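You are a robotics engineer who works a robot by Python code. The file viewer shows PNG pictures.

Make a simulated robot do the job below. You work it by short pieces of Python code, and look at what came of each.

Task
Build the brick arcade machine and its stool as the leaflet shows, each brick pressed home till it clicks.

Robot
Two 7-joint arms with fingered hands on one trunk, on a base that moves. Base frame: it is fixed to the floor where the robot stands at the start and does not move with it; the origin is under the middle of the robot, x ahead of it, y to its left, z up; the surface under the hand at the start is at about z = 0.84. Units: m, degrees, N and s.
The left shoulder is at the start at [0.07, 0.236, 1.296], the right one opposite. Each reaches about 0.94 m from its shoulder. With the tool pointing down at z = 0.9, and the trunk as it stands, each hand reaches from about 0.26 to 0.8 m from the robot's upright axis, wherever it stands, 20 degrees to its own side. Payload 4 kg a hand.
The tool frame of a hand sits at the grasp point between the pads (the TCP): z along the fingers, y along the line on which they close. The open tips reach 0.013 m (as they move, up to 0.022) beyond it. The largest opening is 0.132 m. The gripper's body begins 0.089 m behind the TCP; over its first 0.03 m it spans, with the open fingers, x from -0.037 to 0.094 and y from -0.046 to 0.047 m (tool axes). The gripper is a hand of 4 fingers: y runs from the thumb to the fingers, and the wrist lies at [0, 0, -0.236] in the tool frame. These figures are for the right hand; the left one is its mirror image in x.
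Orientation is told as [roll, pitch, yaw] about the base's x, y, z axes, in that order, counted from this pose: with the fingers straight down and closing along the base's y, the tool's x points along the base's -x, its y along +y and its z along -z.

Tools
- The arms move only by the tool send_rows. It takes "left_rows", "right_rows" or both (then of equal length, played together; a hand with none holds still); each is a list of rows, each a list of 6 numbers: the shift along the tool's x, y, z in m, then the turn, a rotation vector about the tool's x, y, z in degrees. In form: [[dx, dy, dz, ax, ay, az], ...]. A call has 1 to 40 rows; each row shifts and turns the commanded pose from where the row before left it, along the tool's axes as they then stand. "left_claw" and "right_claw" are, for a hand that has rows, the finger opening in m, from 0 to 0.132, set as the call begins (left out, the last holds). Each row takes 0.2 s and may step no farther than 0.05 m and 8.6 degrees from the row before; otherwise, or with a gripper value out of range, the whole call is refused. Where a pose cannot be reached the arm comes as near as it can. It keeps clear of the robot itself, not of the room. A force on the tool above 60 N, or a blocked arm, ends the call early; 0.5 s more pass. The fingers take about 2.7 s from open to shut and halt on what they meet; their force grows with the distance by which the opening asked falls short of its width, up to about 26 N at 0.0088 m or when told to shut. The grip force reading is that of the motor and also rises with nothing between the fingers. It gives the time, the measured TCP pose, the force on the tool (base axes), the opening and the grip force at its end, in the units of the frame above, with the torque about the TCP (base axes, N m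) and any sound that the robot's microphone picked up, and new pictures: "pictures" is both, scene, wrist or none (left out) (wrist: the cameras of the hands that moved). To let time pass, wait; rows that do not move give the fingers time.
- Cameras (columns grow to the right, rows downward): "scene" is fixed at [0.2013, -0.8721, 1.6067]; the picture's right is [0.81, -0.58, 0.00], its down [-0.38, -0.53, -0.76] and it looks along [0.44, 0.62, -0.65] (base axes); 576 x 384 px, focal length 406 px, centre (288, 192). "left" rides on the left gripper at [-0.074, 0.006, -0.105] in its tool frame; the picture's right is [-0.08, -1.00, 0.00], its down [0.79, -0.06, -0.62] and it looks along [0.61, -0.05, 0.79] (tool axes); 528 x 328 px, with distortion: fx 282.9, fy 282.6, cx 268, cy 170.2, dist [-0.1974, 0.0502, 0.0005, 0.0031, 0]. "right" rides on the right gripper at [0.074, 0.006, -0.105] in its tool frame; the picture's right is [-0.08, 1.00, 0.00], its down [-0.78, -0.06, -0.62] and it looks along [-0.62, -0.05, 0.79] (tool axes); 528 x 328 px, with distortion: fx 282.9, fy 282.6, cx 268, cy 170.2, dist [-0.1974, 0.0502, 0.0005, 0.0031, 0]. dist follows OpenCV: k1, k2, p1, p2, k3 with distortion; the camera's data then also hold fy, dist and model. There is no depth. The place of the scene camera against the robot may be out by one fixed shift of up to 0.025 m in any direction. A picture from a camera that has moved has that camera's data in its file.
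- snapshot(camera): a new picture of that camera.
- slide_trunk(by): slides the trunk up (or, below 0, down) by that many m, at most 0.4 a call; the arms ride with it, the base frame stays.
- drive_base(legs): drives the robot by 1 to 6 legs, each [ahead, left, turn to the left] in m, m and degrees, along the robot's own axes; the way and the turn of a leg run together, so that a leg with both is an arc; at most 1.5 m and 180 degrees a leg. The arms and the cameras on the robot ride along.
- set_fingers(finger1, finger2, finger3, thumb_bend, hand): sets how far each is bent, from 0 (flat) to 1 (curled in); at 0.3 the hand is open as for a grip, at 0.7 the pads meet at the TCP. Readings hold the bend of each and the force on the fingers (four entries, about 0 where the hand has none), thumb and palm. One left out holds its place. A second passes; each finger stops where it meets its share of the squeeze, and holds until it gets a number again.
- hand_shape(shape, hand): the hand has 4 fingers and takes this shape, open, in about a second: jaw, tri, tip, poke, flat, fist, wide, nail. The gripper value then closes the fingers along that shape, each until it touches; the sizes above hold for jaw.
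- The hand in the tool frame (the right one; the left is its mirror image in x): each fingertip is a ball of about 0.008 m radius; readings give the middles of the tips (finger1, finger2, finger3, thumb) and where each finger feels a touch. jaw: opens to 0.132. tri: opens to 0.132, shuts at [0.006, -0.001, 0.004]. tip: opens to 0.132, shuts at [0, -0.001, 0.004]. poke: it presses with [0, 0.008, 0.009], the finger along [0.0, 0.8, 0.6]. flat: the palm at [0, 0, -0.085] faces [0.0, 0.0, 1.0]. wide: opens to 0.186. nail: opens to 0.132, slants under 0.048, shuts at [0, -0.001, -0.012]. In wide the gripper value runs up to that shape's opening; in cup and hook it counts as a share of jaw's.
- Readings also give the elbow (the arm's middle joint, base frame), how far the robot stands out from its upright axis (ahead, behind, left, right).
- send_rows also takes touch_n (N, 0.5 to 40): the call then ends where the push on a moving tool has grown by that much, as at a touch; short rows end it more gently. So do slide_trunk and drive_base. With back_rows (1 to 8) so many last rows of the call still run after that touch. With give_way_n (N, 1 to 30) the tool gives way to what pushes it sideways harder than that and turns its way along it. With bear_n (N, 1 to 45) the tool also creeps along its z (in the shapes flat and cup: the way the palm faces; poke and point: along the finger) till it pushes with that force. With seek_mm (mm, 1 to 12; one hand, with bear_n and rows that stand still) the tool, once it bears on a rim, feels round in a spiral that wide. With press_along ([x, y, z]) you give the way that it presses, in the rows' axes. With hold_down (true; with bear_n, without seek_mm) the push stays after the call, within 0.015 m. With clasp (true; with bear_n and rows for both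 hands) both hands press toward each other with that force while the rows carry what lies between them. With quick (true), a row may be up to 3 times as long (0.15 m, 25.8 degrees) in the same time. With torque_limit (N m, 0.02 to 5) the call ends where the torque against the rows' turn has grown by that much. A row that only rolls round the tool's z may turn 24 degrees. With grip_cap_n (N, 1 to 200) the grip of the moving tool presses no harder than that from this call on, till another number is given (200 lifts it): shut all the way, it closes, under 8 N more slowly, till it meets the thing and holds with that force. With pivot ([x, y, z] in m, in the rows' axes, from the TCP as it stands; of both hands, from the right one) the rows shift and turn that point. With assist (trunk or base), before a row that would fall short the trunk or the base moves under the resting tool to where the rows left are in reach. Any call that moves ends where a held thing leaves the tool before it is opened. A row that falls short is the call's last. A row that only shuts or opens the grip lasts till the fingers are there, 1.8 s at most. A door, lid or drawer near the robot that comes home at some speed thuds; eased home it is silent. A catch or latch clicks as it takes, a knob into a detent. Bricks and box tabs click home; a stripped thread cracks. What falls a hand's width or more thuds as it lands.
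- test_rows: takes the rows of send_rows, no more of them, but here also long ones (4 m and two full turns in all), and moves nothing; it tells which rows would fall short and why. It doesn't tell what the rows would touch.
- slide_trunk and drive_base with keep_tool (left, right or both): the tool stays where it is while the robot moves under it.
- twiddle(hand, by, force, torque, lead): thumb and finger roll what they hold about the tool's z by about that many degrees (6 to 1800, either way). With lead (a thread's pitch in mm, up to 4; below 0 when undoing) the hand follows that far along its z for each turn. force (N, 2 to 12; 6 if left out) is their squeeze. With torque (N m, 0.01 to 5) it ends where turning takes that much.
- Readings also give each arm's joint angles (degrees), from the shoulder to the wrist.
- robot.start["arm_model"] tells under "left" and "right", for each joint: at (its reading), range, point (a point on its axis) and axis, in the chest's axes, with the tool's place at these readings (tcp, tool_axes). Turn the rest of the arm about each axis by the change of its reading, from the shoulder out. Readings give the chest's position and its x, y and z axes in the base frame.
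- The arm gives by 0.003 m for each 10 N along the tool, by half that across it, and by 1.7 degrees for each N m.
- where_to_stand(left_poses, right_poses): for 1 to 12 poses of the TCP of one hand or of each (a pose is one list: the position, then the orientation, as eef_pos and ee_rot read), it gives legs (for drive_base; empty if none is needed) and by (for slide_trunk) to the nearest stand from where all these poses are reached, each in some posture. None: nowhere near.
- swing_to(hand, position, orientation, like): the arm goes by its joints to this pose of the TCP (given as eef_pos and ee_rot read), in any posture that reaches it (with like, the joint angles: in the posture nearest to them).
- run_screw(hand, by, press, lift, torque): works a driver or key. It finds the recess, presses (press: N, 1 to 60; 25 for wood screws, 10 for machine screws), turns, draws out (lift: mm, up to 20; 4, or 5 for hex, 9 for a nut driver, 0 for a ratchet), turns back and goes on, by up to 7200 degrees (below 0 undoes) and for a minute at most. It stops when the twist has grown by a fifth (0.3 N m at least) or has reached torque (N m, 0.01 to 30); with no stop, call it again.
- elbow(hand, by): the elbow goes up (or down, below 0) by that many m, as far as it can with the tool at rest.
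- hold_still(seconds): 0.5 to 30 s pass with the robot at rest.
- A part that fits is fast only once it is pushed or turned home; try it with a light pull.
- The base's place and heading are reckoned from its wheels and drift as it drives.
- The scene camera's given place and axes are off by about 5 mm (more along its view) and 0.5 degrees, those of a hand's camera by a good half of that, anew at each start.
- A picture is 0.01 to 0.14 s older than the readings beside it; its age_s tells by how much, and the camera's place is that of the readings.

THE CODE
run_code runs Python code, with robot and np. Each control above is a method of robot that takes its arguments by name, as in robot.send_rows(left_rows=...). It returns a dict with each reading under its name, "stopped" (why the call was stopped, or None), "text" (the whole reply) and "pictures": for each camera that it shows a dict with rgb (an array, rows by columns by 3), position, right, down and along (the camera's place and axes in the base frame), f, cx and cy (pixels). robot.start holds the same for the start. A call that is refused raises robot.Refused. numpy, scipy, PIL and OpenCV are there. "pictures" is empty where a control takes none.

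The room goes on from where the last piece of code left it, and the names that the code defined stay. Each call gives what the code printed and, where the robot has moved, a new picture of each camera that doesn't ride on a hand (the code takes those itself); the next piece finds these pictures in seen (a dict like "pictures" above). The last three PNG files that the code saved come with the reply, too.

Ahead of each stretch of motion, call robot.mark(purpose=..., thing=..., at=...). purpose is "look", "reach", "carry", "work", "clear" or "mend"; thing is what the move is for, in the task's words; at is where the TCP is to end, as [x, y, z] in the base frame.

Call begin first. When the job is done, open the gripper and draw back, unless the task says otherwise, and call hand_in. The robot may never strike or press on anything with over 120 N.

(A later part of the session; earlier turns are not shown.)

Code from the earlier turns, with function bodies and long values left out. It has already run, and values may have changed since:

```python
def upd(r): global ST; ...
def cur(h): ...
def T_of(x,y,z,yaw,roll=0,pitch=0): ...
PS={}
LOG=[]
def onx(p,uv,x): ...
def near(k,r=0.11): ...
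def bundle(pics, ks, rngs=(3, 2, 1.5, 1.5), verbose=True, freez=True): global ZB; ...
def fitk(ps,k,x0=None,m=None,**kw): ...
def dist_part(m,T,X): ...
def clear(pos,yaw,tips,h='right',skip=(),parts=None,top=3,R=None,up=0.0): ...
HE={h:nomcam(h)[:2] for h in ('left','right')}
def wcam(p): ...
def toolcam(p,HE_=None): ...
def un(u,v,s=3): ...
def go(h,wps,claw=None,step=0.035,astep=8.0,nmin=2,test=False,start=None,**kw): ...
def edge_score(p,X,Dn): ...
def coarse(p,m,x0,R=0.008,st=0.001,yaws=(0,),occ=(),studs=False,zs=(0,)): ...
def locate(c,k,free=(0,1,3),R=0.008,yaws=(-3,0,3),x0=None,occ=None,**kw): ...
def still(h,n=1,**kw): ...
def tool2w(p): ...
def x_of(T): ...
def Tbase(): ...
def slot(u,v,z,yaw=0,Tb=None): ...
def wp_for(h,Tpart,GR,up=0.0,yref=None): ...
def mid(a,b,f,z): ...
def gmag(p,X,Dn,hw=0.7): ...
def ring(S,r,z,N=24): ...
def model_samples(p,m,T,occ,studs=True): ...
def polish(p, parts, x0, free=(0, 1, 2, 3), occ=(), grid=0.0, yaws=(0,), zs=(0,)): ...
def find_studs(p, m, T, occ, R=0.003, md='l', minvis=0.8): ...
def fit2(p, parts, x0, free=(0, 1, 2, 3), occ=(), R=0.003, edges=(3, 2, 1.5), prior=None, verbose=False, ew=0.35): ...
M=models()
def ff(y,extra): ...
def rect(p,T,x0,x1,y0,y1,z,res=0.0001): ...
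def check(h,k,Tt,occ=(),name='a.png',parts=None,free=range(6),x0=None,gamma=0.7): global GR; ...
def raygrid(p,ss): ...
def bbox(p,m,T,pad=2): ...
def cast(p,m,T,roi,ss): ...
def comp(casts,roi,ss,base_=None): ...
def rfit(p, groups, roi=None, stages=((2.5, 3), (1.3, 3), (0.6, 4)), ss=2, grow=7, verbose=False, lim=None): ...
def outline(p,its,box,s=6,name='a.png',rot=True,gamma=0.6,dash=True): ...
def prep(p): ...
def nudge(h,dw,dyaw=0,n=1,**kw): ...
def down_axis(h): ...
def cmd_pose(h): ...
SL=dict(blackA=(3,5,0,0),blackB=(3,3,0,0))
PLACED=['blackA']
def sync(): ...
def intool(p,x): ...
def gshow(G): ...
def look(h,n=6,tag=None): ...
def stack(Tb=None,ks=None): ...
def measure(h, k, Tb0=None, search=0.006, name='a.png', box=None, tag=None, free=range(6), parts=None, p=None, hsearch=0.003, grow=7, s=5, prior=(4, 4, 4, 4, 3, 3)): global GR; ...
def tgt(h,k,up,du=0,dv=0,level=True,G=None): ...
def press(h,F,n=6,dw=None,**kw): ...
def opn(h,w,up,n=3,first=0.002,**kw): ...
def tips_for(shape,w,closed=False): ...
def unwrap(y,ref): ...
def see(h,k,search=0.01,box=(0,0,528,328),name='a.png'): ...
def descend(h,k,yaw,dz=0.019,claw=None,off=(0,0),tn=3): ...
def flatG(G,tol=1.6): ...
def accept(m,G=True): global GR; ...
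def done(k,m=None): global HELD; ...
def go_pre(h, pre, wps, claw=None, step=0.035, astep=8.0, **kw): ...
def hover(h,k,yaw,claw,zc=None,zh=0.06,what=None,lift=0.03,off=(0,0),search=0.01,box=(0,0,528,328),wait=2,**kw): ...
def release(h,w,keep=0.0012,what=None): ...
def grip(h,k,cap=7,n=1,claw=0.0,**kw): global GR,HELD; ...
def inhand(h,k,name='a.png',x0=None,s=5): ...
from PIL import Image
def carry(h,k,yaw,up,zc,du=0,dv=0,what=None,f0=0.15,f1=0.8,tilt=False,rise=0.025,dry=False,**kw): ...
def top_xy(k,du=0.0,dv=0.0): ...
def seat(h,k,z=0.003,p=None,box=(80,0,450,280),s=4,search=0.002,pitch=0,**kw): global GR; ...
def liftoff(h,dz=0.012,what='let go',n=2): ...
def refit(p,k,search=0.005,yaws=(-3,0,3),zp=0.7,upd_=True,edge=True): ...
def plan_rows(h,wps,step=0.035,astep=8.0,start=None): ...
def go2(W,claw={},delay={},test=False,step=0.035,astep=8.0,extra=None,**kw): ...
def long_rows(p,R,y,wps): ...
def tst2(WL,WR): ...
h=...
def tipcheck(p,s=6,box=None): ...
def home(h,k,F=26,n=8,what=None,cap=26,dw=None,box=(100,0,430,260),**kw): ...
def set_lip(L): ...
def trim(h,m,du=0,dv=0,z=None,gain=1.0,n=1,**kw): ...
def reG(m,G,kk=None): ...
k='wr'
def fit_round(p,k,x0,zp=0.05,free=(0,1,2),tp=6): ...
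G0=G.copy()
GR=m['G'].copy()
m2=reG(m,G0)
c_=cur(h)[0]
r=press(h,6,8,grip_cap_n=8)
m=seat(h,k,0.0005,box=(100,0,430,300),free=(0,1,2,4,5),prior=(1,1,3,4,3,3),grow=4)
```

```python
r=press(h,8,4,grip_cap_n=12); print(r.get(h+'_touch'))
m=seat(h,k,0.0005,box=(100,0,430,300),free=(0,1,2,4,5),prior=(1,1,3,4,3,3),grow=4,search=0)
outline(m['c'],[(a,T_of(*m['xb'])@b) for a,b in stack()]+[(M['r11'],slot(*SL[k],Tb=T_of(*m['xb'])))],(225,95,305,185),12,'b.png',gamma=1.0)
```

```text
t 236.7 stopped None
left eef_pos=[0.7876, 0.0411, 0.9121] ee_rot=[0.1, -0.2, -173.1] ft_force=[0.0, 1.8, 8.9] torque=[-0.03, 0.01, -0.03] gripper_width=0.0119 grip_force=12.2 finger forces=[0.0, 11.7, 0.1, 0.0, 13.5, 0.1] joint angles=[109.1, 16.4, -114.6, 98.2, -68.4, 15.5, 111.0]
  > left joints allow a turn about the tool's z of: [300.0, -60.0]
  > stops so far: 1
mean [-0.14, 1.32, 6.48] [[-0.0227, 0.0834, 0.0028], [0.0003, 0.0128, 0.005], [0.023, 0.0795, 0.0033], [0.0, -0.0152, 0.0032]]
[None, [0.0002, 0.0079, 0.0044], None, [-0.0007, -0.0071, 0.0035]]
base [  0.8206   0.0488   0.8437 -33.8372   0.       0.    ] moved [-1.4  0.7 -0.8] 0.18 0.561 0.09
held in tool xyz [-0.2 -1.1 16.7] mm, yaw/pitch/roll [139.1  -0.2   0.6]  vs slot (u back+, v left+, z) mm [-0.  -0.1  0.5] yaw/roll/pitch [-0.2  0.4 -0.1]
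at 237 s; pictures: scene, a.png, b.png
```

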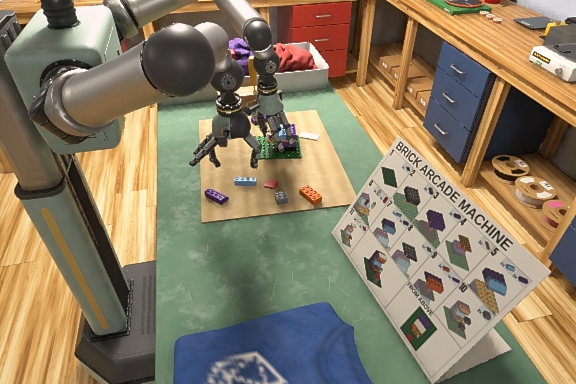

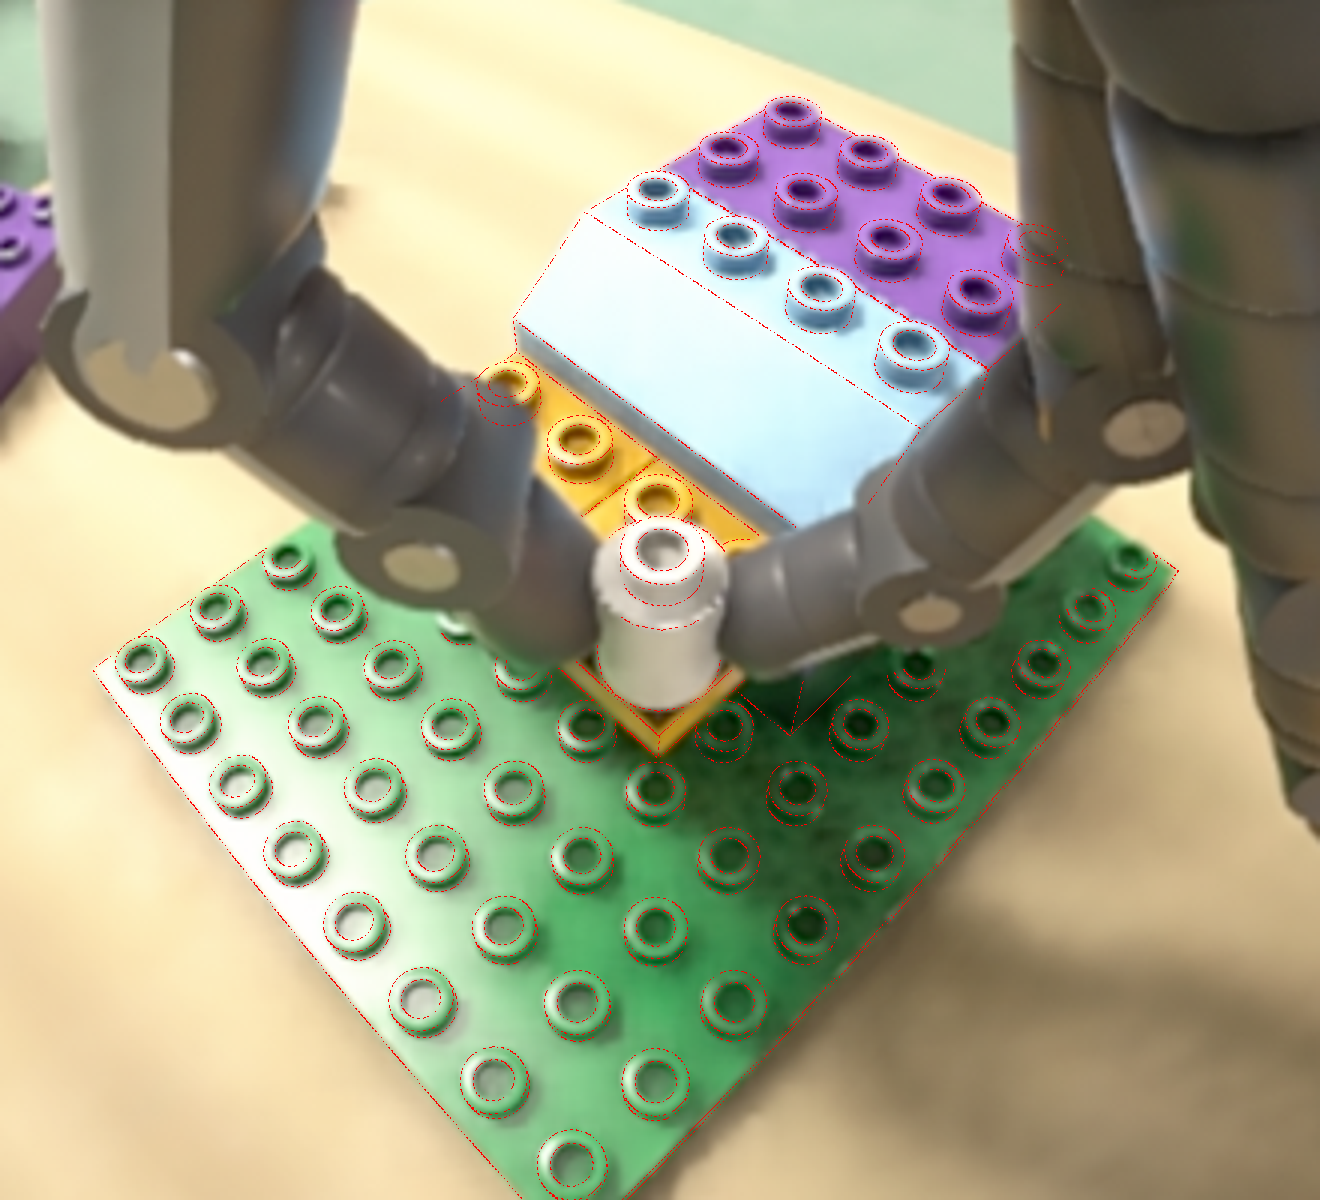

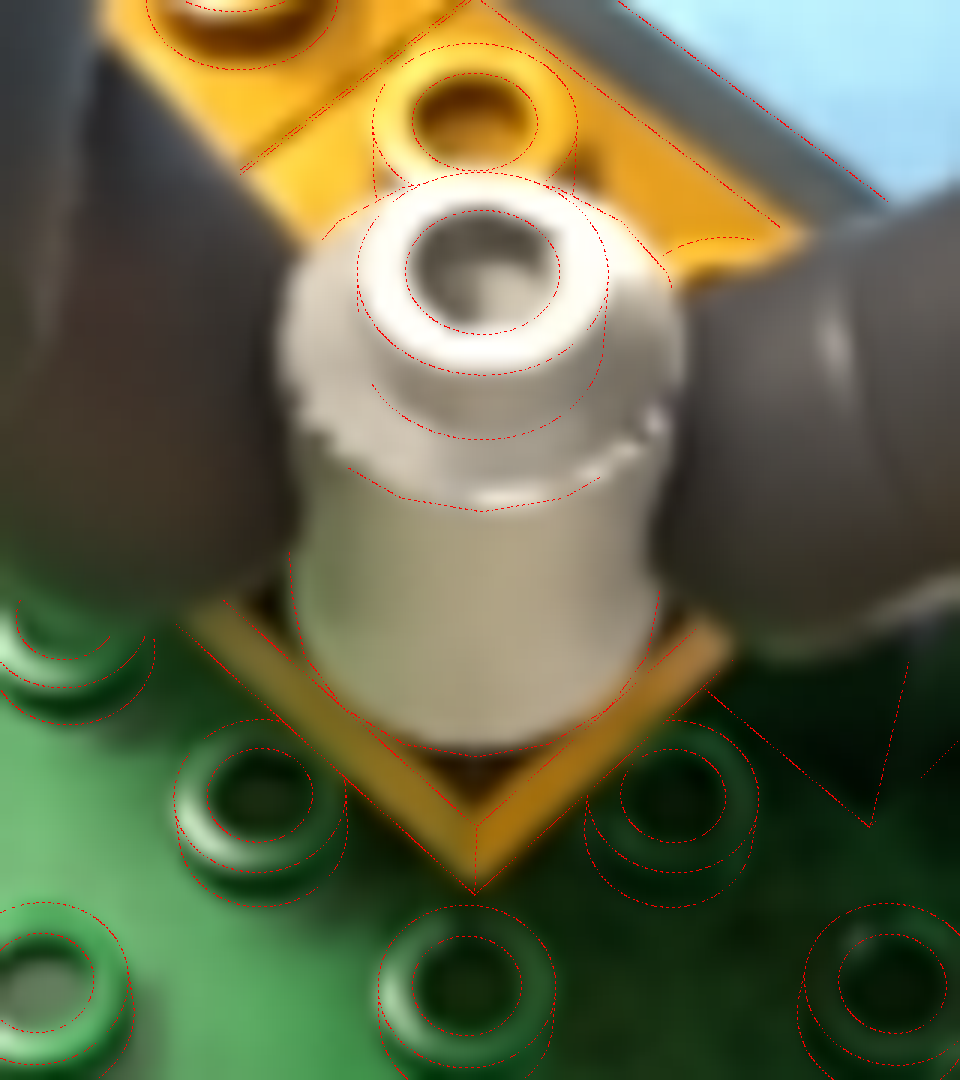

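```python
done(k,m); release(h,0.029,what='white round brick')
HE['left']=(HE['left'][0]+np.array([-0.001,0,0]),HE['left'][1])
k='rr'; p=hover(h,k,125,None,zh=0.055,what='red round brick',lift=0.03,zc=0.95,wait=0)
```

```text
t 239.3 stopped None
left eef_pos=[0.789, 0.0418, 0.9114] ee_rot=[0.0, -0.3, -173.1] ft_force=[-0.3, -0.1, 0.8] torque=[-0.01, -0.02, 0.02] gripper_width=0.0298 grip_force=0.1 finger forces=[0.1, 0.1, 0.0, 0.0, 0.1, 0.0] joint angles=[109.2, 16.5, -114.5, 98.3, -68.6, 15.6, 111.0]
  > left joints allow a turn about the tool's z of: [300.0, -60.0]
  > stops so far: 1
[[-0.0222, 0.1022, -0.0128], [-0.0004, 0.0221, 0.0055], [0.0231, 0.102, -0.0121], [0.0, -0.0238, 0.0033]]
t 241.8 stopped None
left eef_pos=[0.6807, 0.2033, 0.8966] ee_rot=[0.0, 0.0, 124.7] ft_force=[0.7, -0.4, 0.0] torque=[0.02, -0.03, 0.03] gripper_width=0.0295 grip_force=0.0 finger forces=[0.0, 0.0, 0.0, 0.1, 0.1, 0.0] joint angles=[114.8, 37.4, -120.5, 138.7, -65.7, 1.9, 64.6]
  > left joints allow a turn about the tool's z of: [240.0, -110.0]
  > stops so far: 1
rr edge [0.6825 0.198  0.8428 0.903 ] render [0.6825 0.1979 0.8425 0.903 ] moved [ 2.3 -4.2 -0.3] 0.549 0.02
    in tool xyz [ 5.5  1.6 54.1] mm, yaw/pitch/roll [-123.8    0.     0. ]
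at 242 s; pictures: scene, a.png
```

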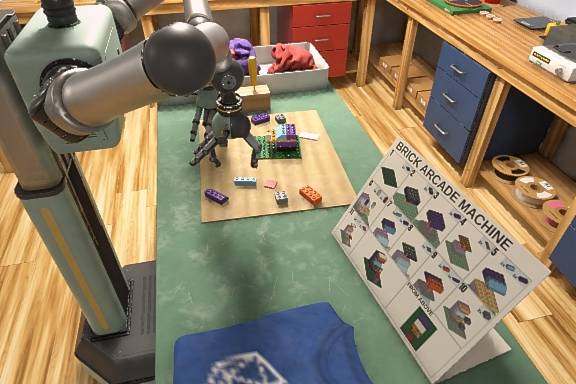

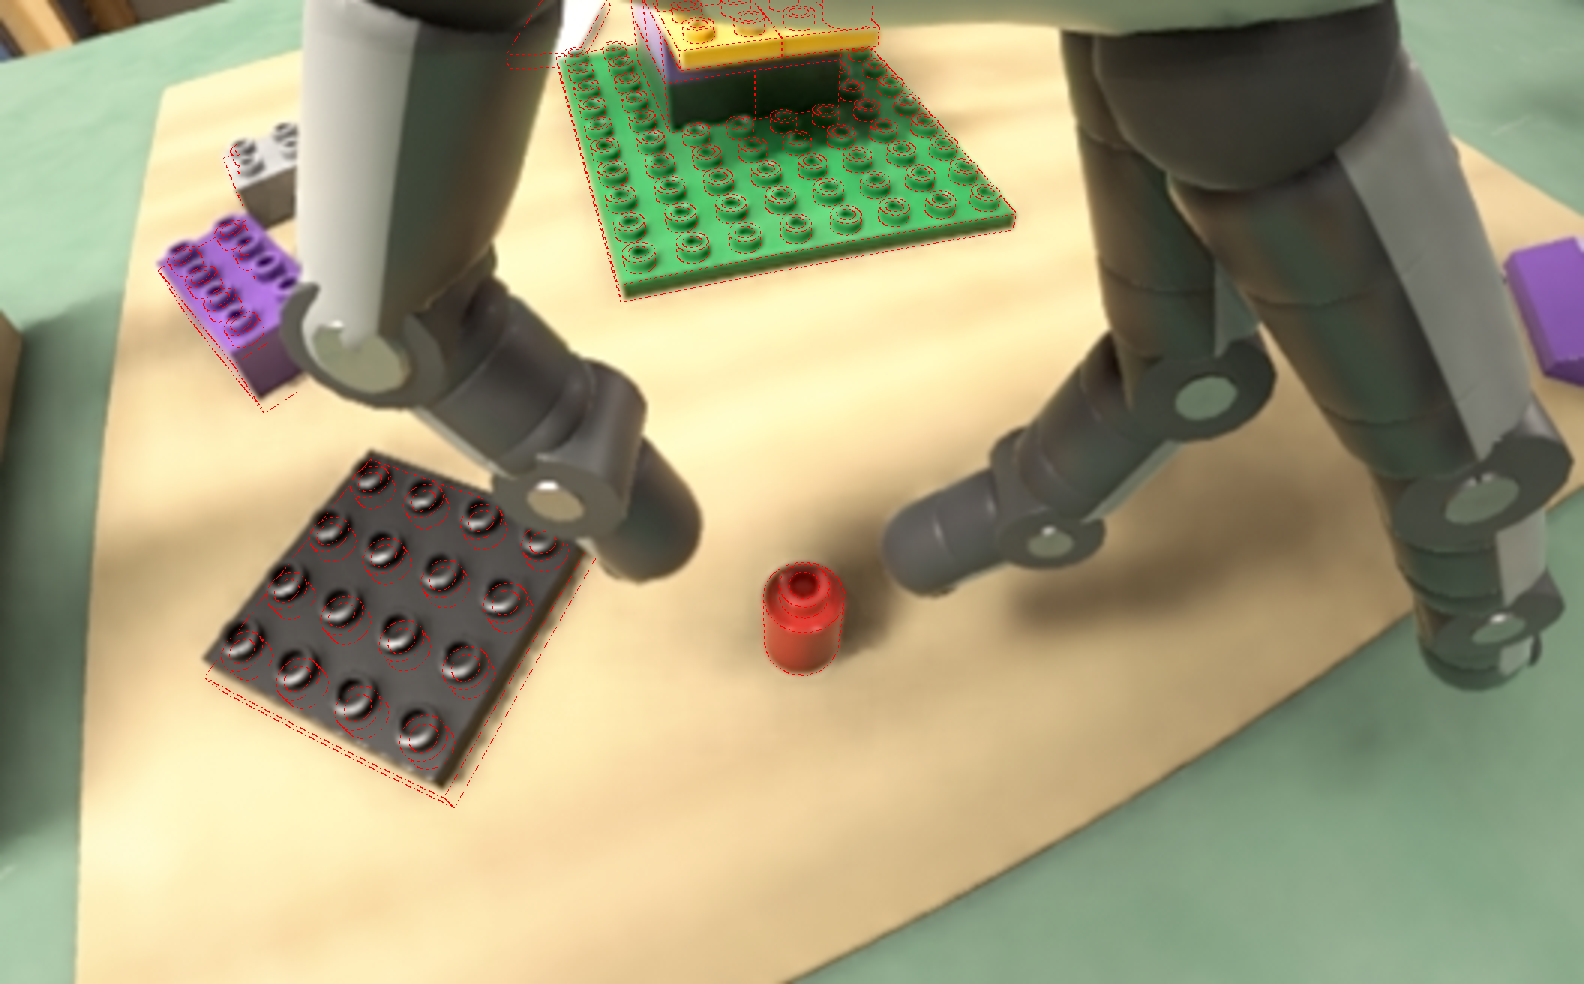

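```python
xb_=refit(p,'blk44',0.005,zp=5)
x0=PS[k].copy(); x0[2]=xb_[2]; x,G=fit_round(p,k,x0); PS[k]=x
r,p,G=descend(h,k,125,dz=0.019,off=(0,0.001)); print(r[h+'_fingertips'])
xb_=refit(p,'blk44',0.003,zp=5); x=refit(p,k,0.002,zp=5,upd_=False)
x0=PS[k].copy(); x0[2]=xb_[2]; x,G=fit_round(p,k,x0); PS[k]=x
```

```text
blk44 edge [ 0.7553  0.2487  0.8428 17.8792] render [ 0.7549  0.2487  0.8433 17.8902] moved [ 3.1 -1.1  0.5] 0.383 0.09 | in tool xyz [  4.9 -86.9  53.3] mm, yaw/pitch/roll [-106.8    0.     0. ]
in tool xyz [ 5.1  1.6 53.3] mm, yaw/pitch/roll [-123.8    0.     0. ] {'rel': 0.544, 'sd': array([0.11, 0.12, 0.05]), 'last': np.float64(0.02)}
t 243.6 stopped None
left eef_pos=[0.6814, 0.1958, 0.8644] ee_rot=[0.0, 0.0, 125.3] ft_force=[-0.3, -0.9, -0.2] torque=[-0.02, -0.02, 0.0] gripper_width=0.0295 grip_force=0.2 finger forces=[0.1, 0.1, 0.1, 0.0, 0.1, 0.1] joint angles=[109.7, 35.2, -122.2, 135.9, -64.3, -3.1, 64.1]
  > left joints allow a turn about the tool's z of: [240.0, -110.0]
  > stops so far: 1
rr edge [0.6835 0.1967 0.8433 5.6095] render [0.6834 0.1967 0.8431 5.6095] moved [ 1.1 -1.5 -0.1] 0.595 0.08
    in tool xyz [ 0.4 -2.1 21.3] mm, yaw/pitch/roll [-119.7    0.     0. ]
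[[-0.0222, 0.1022, -0.0128], [-0.0004, 0.0221, 0.0055], [0.0222, 0.1026, -0.0123], [0.0, -0.0238, 0.0033]]
blk44 edge [ 0.7561  0.2472  0.8433 17.8716] render [ 0.7557  0.2471  0.8436 17.8795] moved [ 0.8 -1.6  0.3] 0.404 0.07 | in tool xyz [  1.1 -90.3  20.8] mm, yaw/pitch/roll [-107.4    0.     0. ]
rr edge [  0.6835   0.1966   0.8431 -13.2765] render [  0.6834   0.1967   0.8431 -13.2765] moved [ 0. -0. -0.] 0.593 0.03 | in tool xyz [ 0.4 -2.1 21.3] mm, yaw/pitch/roll [-138.6    0.     0. ]
in tool xyz [ 0.1 -2.1 20.8] mm, yaw/pitch/roll [-119.7    0.     0. ] {'rel': 0.588, 'sd': array([0.08, 0.09, 0.05]), 'last': np.float64(0.01)}
at 244 s; pictures: scene, b.png
```

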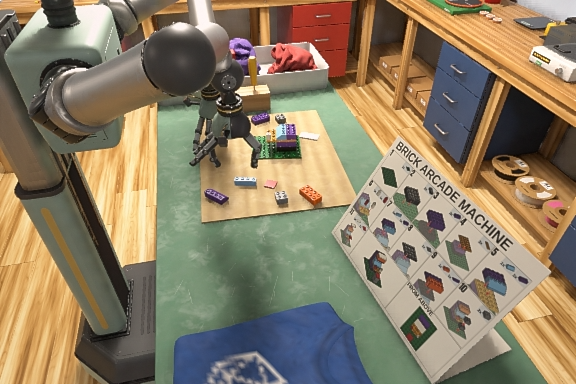

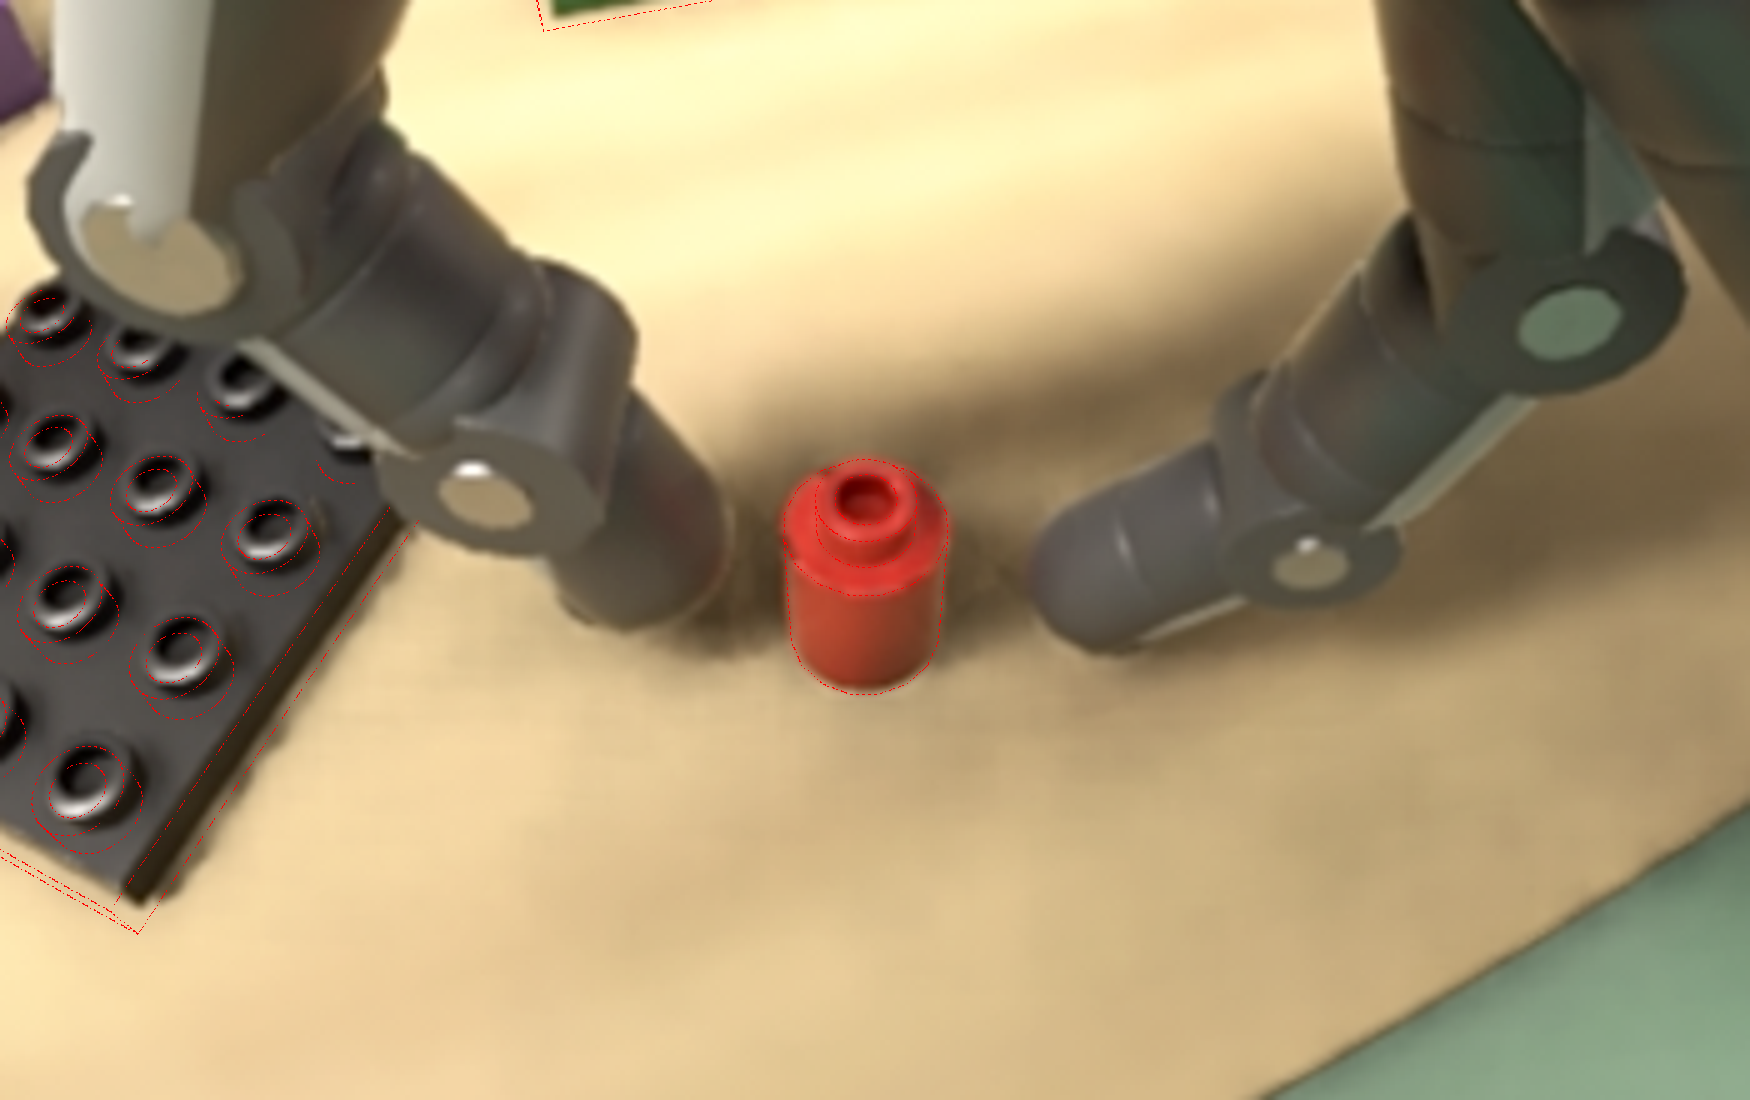

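```python
r=upd(robot.send_rows(left_rows=[[0.0002,-0.001,0.0021,0,0,0]]))
r=grip(h,k,cap=4); pg=LOG[-1]
xb_=refit(pg,'blk44',0.003,zp=5); x0=x_of(tool2w(pg)@GR); x0[2]=xb_[2]-0.0002
x,G=fit_round(pg,k,x0); GR=G.copy(); G0=G.copy()
if 0.008<r[h+'_gripper_width']<0.018:
    r=carry(h,k,104,0.012,0.94,what='red round brick',rise=0.035,f0=0.15,f1=0.8)
    if not r['stopped']:
        m=measure(h,k,box=(100,0,430,300),s=4,free=(0,1,2,4,5),prior=(2,2,0.5,4,3,3),hsearch=0,grow=4); m2=reG(m,G0)
```

```text
t 245.7 stopped None
left eef_pos=[0.6822, 0.1959, 0.8621] ee_rot=[0.0, 0.0, 125.3] ft_force=[-0.2, 0.7, -0.4] torque=[-0.01, 0.02, 0.0] gripper_width=0.0139 grip_force=4.2 finger forces=[0.0, 2.8, 0.0, 0.0, 2.9, 0.0] joint angles=[109.3, 35.2, -122.4, 135.6, -64.2, -3.5, 63.8]
  > left joints allow a turn about the tool's z of: [240.0, -110.0]
  > stops so far: 1
[[-0.0237, 0.0995, -0.0094], [0.0, 0.0131, 0.0051], [0.0234, 0.0988, -0.01], [-0.0003, -0.0163, 0.0031]] [None, [0.0011, 0.0068, 0.0041], None, [-0.0003, -0.008, 0.0034]]
gripped in tool xyz [ 0.1 -1.6 18.6] mm, yaw/pitch/roll [-115.    0.    0.] 0.532
blk44 edge [ 0.756   0.2473  0.8436 17.8965] render [ 0.7558  0.2473  0.8437 17.861 ] moved [0.  0.1 0.1] 0.402 0.09 | in tool xyz [  0.6 -89.7  18.4] mm, yaw/pitch/roll [-107.4    0.     0. ]
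in tool xyz [ 0.2 -1.6 18.6] mm, yaw/pitch/roll [-115.    0.    0.] {'rel': 0.518, 'sd': array([0.07, 0.08, 0.05]), 'last': np.float64(0.02)}
to [  0.8124   0.0818   0.9255 104.       0.       0.    ]
t 248.1 stopped None
left eef_pos=[0.8122, 0.0842, 0.9242] ee_rot=[0.3, -0.1, 104.1] ft_force=[-0.4, 0.3, 1.3] torque=[-0.01, 0.01, 0.03] gripper_width=0.0109 grip_force=4.5 finger forces=[0.0, 3.7, 0.0, 0.0, 3.7, 0.0] joint angles=[114.9, 22.0, -120.8, 102.3, -64.6, 18.2, 25.5]
  > left joints allow a turn about the tool's z of: [210.0, -150.0]
  > stops so far: 1
[[-0.0233, 0.0866, -0.0002], [-0.0002, 0.0139, 0.0051], [0.0236, 0.0885, -0.0009], [-0.0002, -0.0158, 0.0037]]
base [  0.821    0.0469   0.8437 -33.6242   0.       0.    ] moved [ 0.4 -1.9  0. ] 0.21 0.484 0.18
held in tool xyz [ 0.2 -1.3 18.4] mm, yaw/pitch/roll [-115.    -1.2   -1.4]  vs slot (u back+, v left+, z) mm [-3.   2.9 10.9] yaw/roll/pitch [22.7 -1.4 -0.9]
with in tool xyz [ 0.2 -1.6 18.6] mm, yaw/pitch/roll [-115.    0.    0.] -> [-2.9  3.3 10.7] [22.7 -0.   0.3]
at 248 s; pictures: scene, b.png, a.png
```

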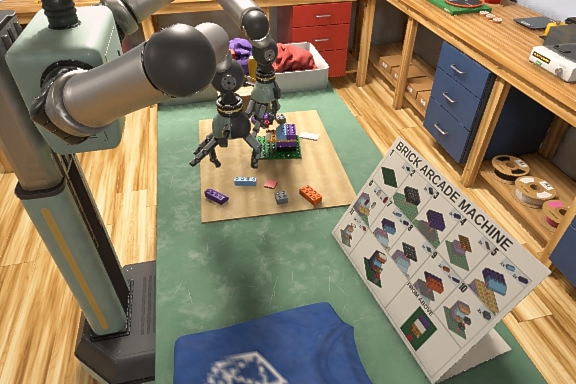

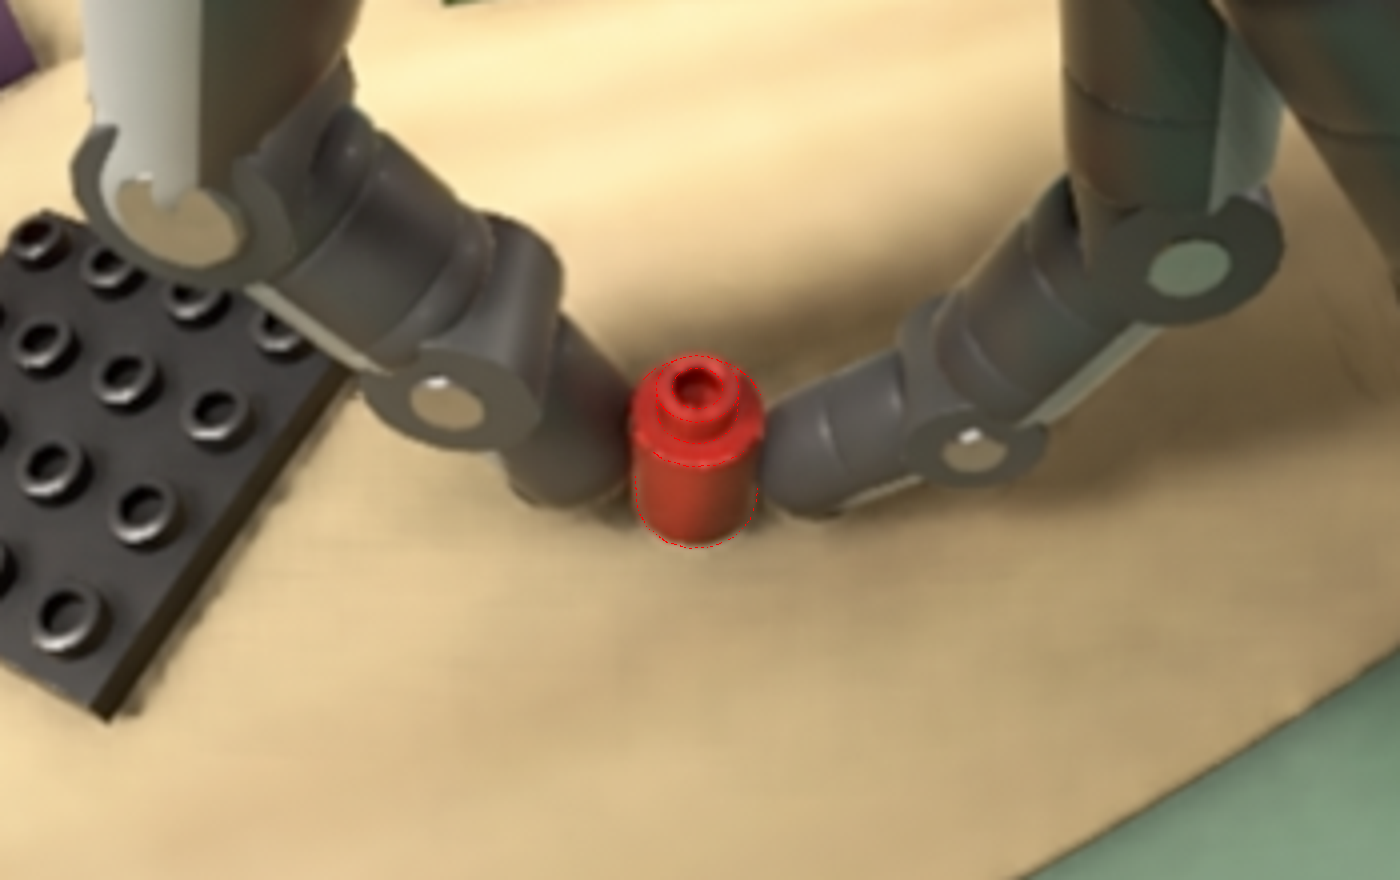

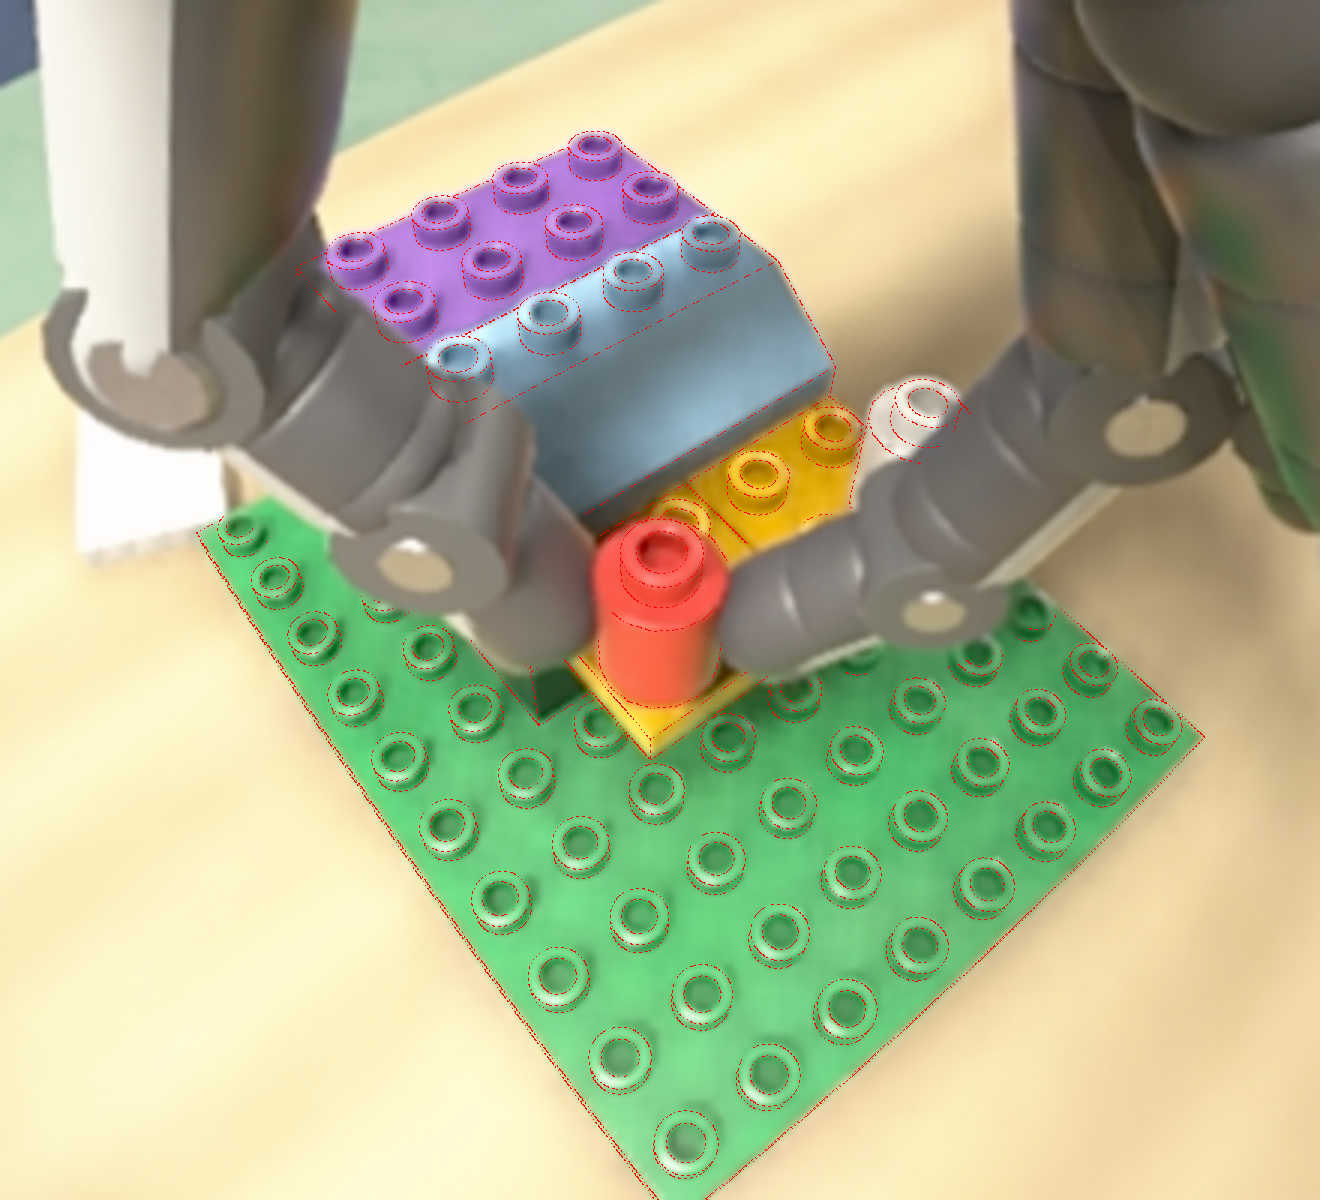

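```python
accept(m,G=False); GR=m['G'].copy(); r=trim(h,m,z=0.006,n=3)
m=measure(h,k,search=0,box=(100,0,430,300),s=4,free=(0,1,2,4,5),prior=(2,2,0.3,4,3,3),hsearch=0,grow=4); m2=reG(m,G0)
```

```text
t 249.0 stopped None
left eef_pos=[0.8128, 0.0802, 0.92] ee_rot=[0.2, 0.0, 104.2] ft_force=[0.5, -0.6, 0.8] torque=[-0.04, -0.02, -0.02] gripper_width=0.0109 grip_force=3.6 finger forces=[0.0, 3.7, 0.0, 0.0, 3.8, 0.0] joint angles=[114.2, 21.3, -120.8, 101.4, -64.3, 17.9, 25.5]
  > left joints allow a turn about the tool's z of: [210.0, -150.0]
  > stops so far: 1
base [  0.8207   0.0475   0.8434 -33.5759   0.       0.    ] moved [-0.3  0.7 -0.3] 0.05 0.491 0.12
held in tool xyz [-0.2 -1.1 18.2] mm, yaw/pitch/roll [-115.    -0.5   -0.9]  vs slot (u back+, v left+, z) mm [-0.1 -0.2  7.2] yaw/roll/pitch [22.8 -1.  -0.3]
with in tool xyz [ 0.2 -1.6 18.6] mm, yaw/pitch/roll [-115.    0.    0.] -> [ 0.5 -0.1  6.8] [22.8 -0.1  0.2]
at 249 s; pictures: scene, a.png
```

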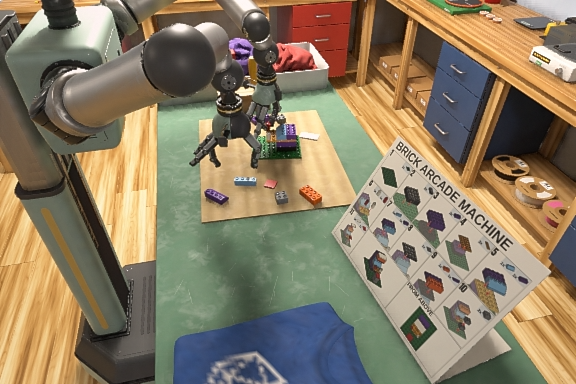

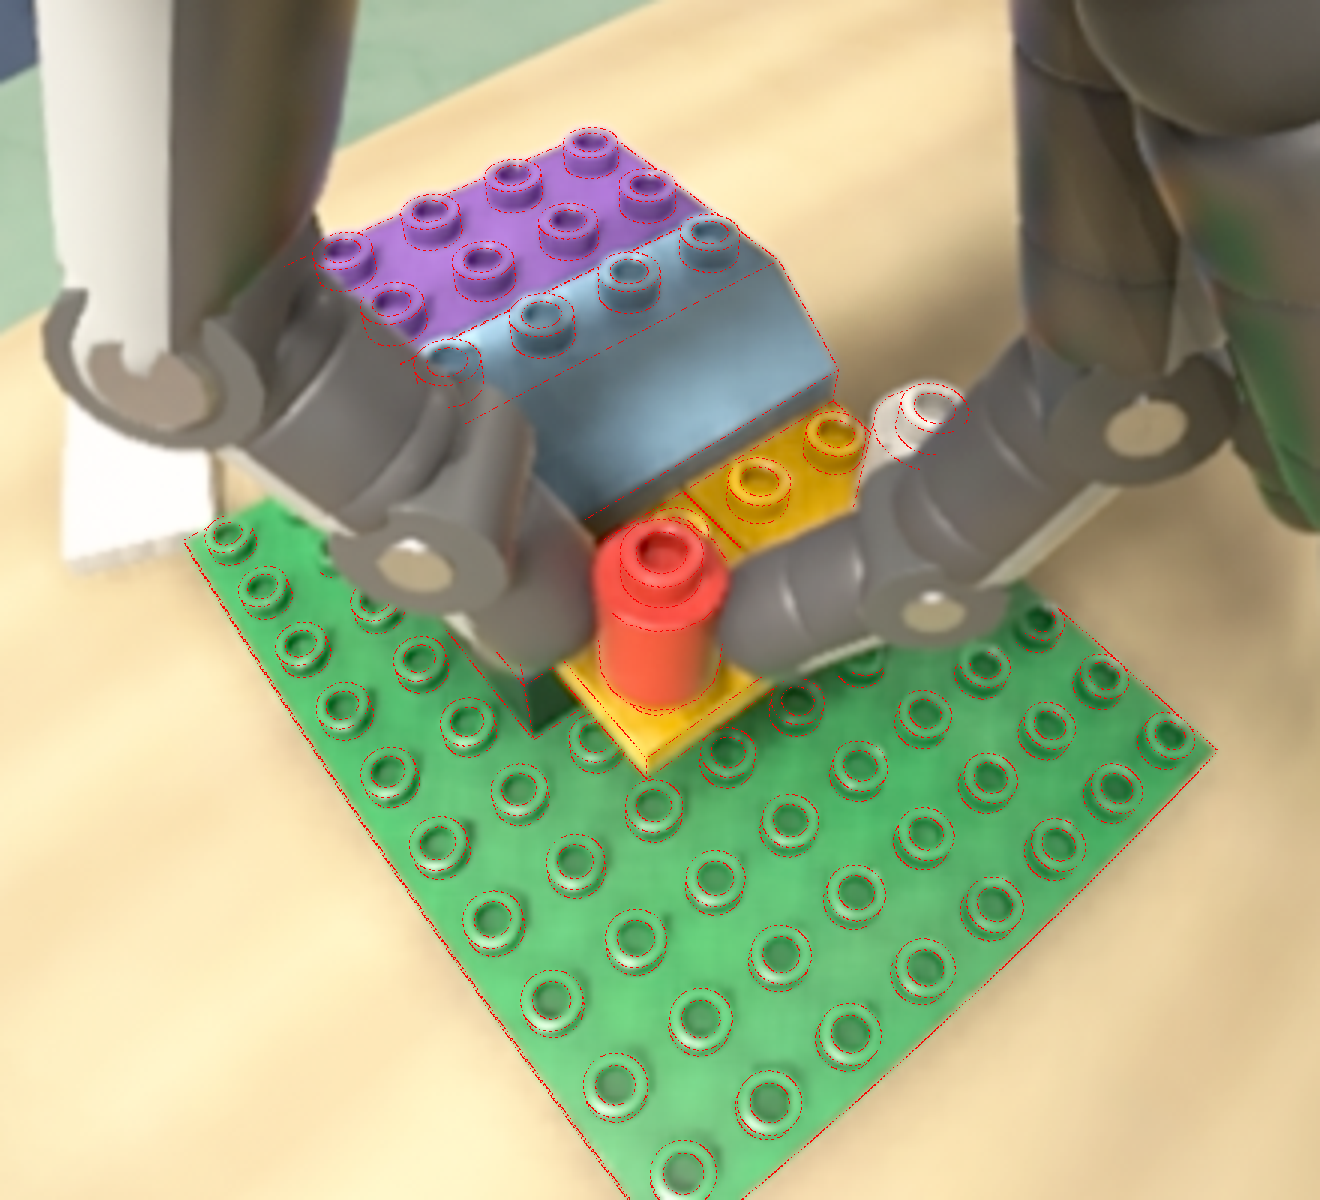

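```python
accept(m,G=False); c_=cur(h)[0]; robot.mark(purpose='work',thing='red round brick',at=[float(c_[0]),float(c_[1]),float(c_[2]-0.008)])
r=press(h,8,10,grip_cap_n=12); print(r.get(h+'_touch'))
m=seat(h,k,0.0005,box=(100,0,430,300),free=(0,1,2,4,5),prior=(1,1,3,4,3,3),grow=4)
```

```text
t 251.2 stopped None
left eef_pos=[0.8133, 0.0793, 0.9122] ee_rot=[0.3, 0.2, 104.1] ft_force=[0.7, -0.6, 8.4] torque=[0.0, 0.04, 0.03] gripper_width=0.0121 grip_force=11.5 finger forces=[0.1, 12.9, 0.0, 0.1, 13.5, 0.0] joint angles=[113.2, 21.2, -121.1, 101.1, -63.7, 16.9, 25.3]
  > left joints allow a turn about the tool's z of: [210.0, -150.0]
  > heard: click
  > stops so far: 1
mean [0.32, -0.14, 4.58] [[-0.0221, 0.079, 0.0032], [-0.0005, 0.0123, 0.0046], [0.0227, 0.0851, 0.0009], [-0.0001, -0.015, 0.0027]]
[None, [0.0001, 0.0076, 0.0053], None, [0.0001, -0.0078, 0.0025]]
base [  0.8208   0.0472   0.8446 -33.615    0.       0.    ] moved [ 0.1 -0.4  1.2] -0.04 0.498 0.14
held in tool xyz [-0.7 -1.3 15.2] mm, yaw/pitch/roll [-137.7   -2.2   -1.1]  vs slot (u back+, v left+, z) mm [ 0.3 -0.1  1.3] yaw/roll/pitch [ 0.  -1.4 -2.2]
at 251 s; pictures: scene, a.png
```

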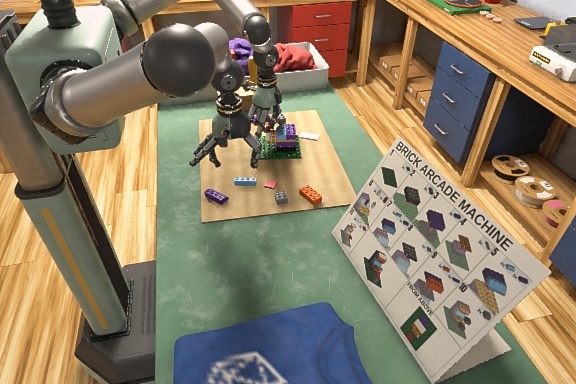

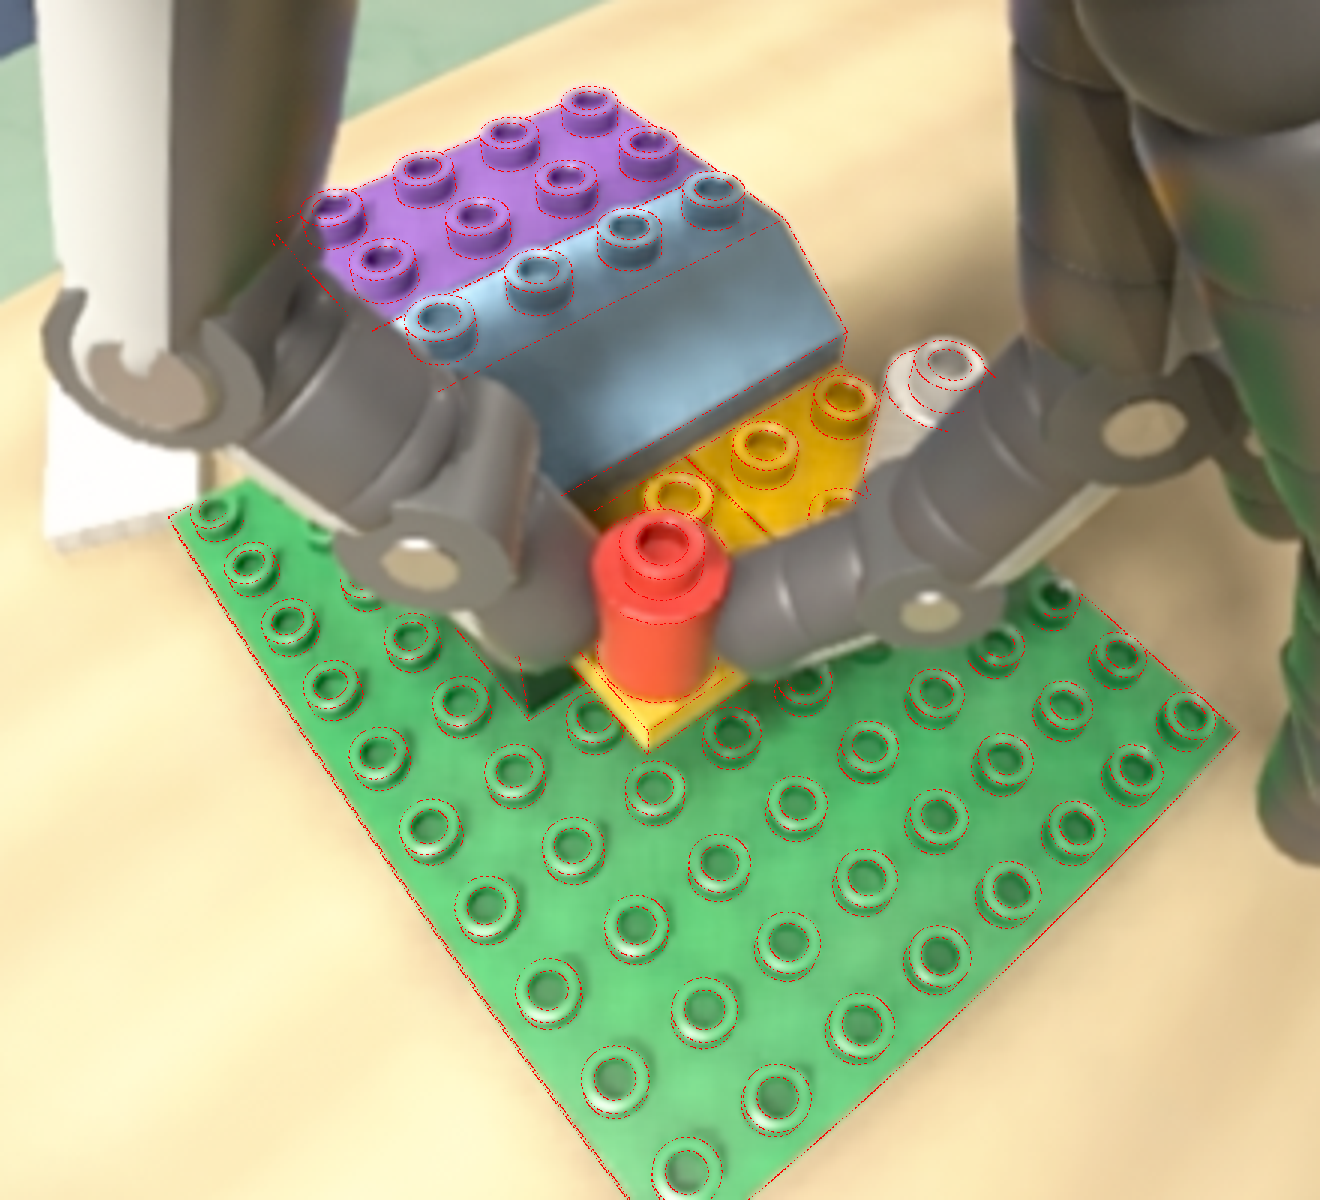

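```python
done(k,m); release(h,0.029,what='red round brick')
PLACED.remove('rr')
m=seat(h,k,0.0003,box=(100,0,430,300),free=(0,1,2,4,5),prior=(0.3,0.3,3,4,3,3),grow=3,search=0.003,name=None); PLACED.append('rr')
outline(m['c'],[(a,T_of(*m['xb'])@b) for a,b in stack()],(225,95,305,185),12,'b.png',gamma=1.0)
im=Image.open('b.png'); a=np.array(im); e=(a[...,0]==255)&(a[...,1]==0)&(a[...,2]==0); a[e]=(0,0,255); Image.fromarray(a).save('b.png')
```

```text
t 253.4 stopped None
left eef_pos=[0.8124, 0.0797, 0.9113] ee_rot=[0.2, 0.2, 104.1] ft_force=[-0.2, -0.8, 0.1] torque=[-0.01, 0.01, -0.02] gripper_width=0.0291 grip_force=0.0 finger forces=[0.0, 0.0, 0.0, 0.0, 0.0, 0.0] joint angles=[113.3, 21.2, -121.0, 101.3, -64.0, 17.0, 25.5]
  > left joints allow a turn about the tool's z of: [210.0, -150.0]
  > stops so far: 1
[[-0.0234, 0.1016, -0.0123], [0.0002, 0.0233, 0.005], [0.023, 0.1003, -0.0115], [0.0, -0.0239, 0.0022]]
base [  0.8199   0.0477   0.8425 -33.466    0.       0.    ] moved [-0.8  0.5 -2.1] 0.15 0.502 0.18
held in tool xyz [-0.4 -1.3 18. ] mm, yaw/pitch/roll [-137.7    3.7    4.4]  vs slot (u back+, v left+, z) mm [ 0.7 -0.3 -0.4] yaw/roll/pitch [-0.1  4.1  3.7]
at 253 s; pictures: scene, b.png
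```

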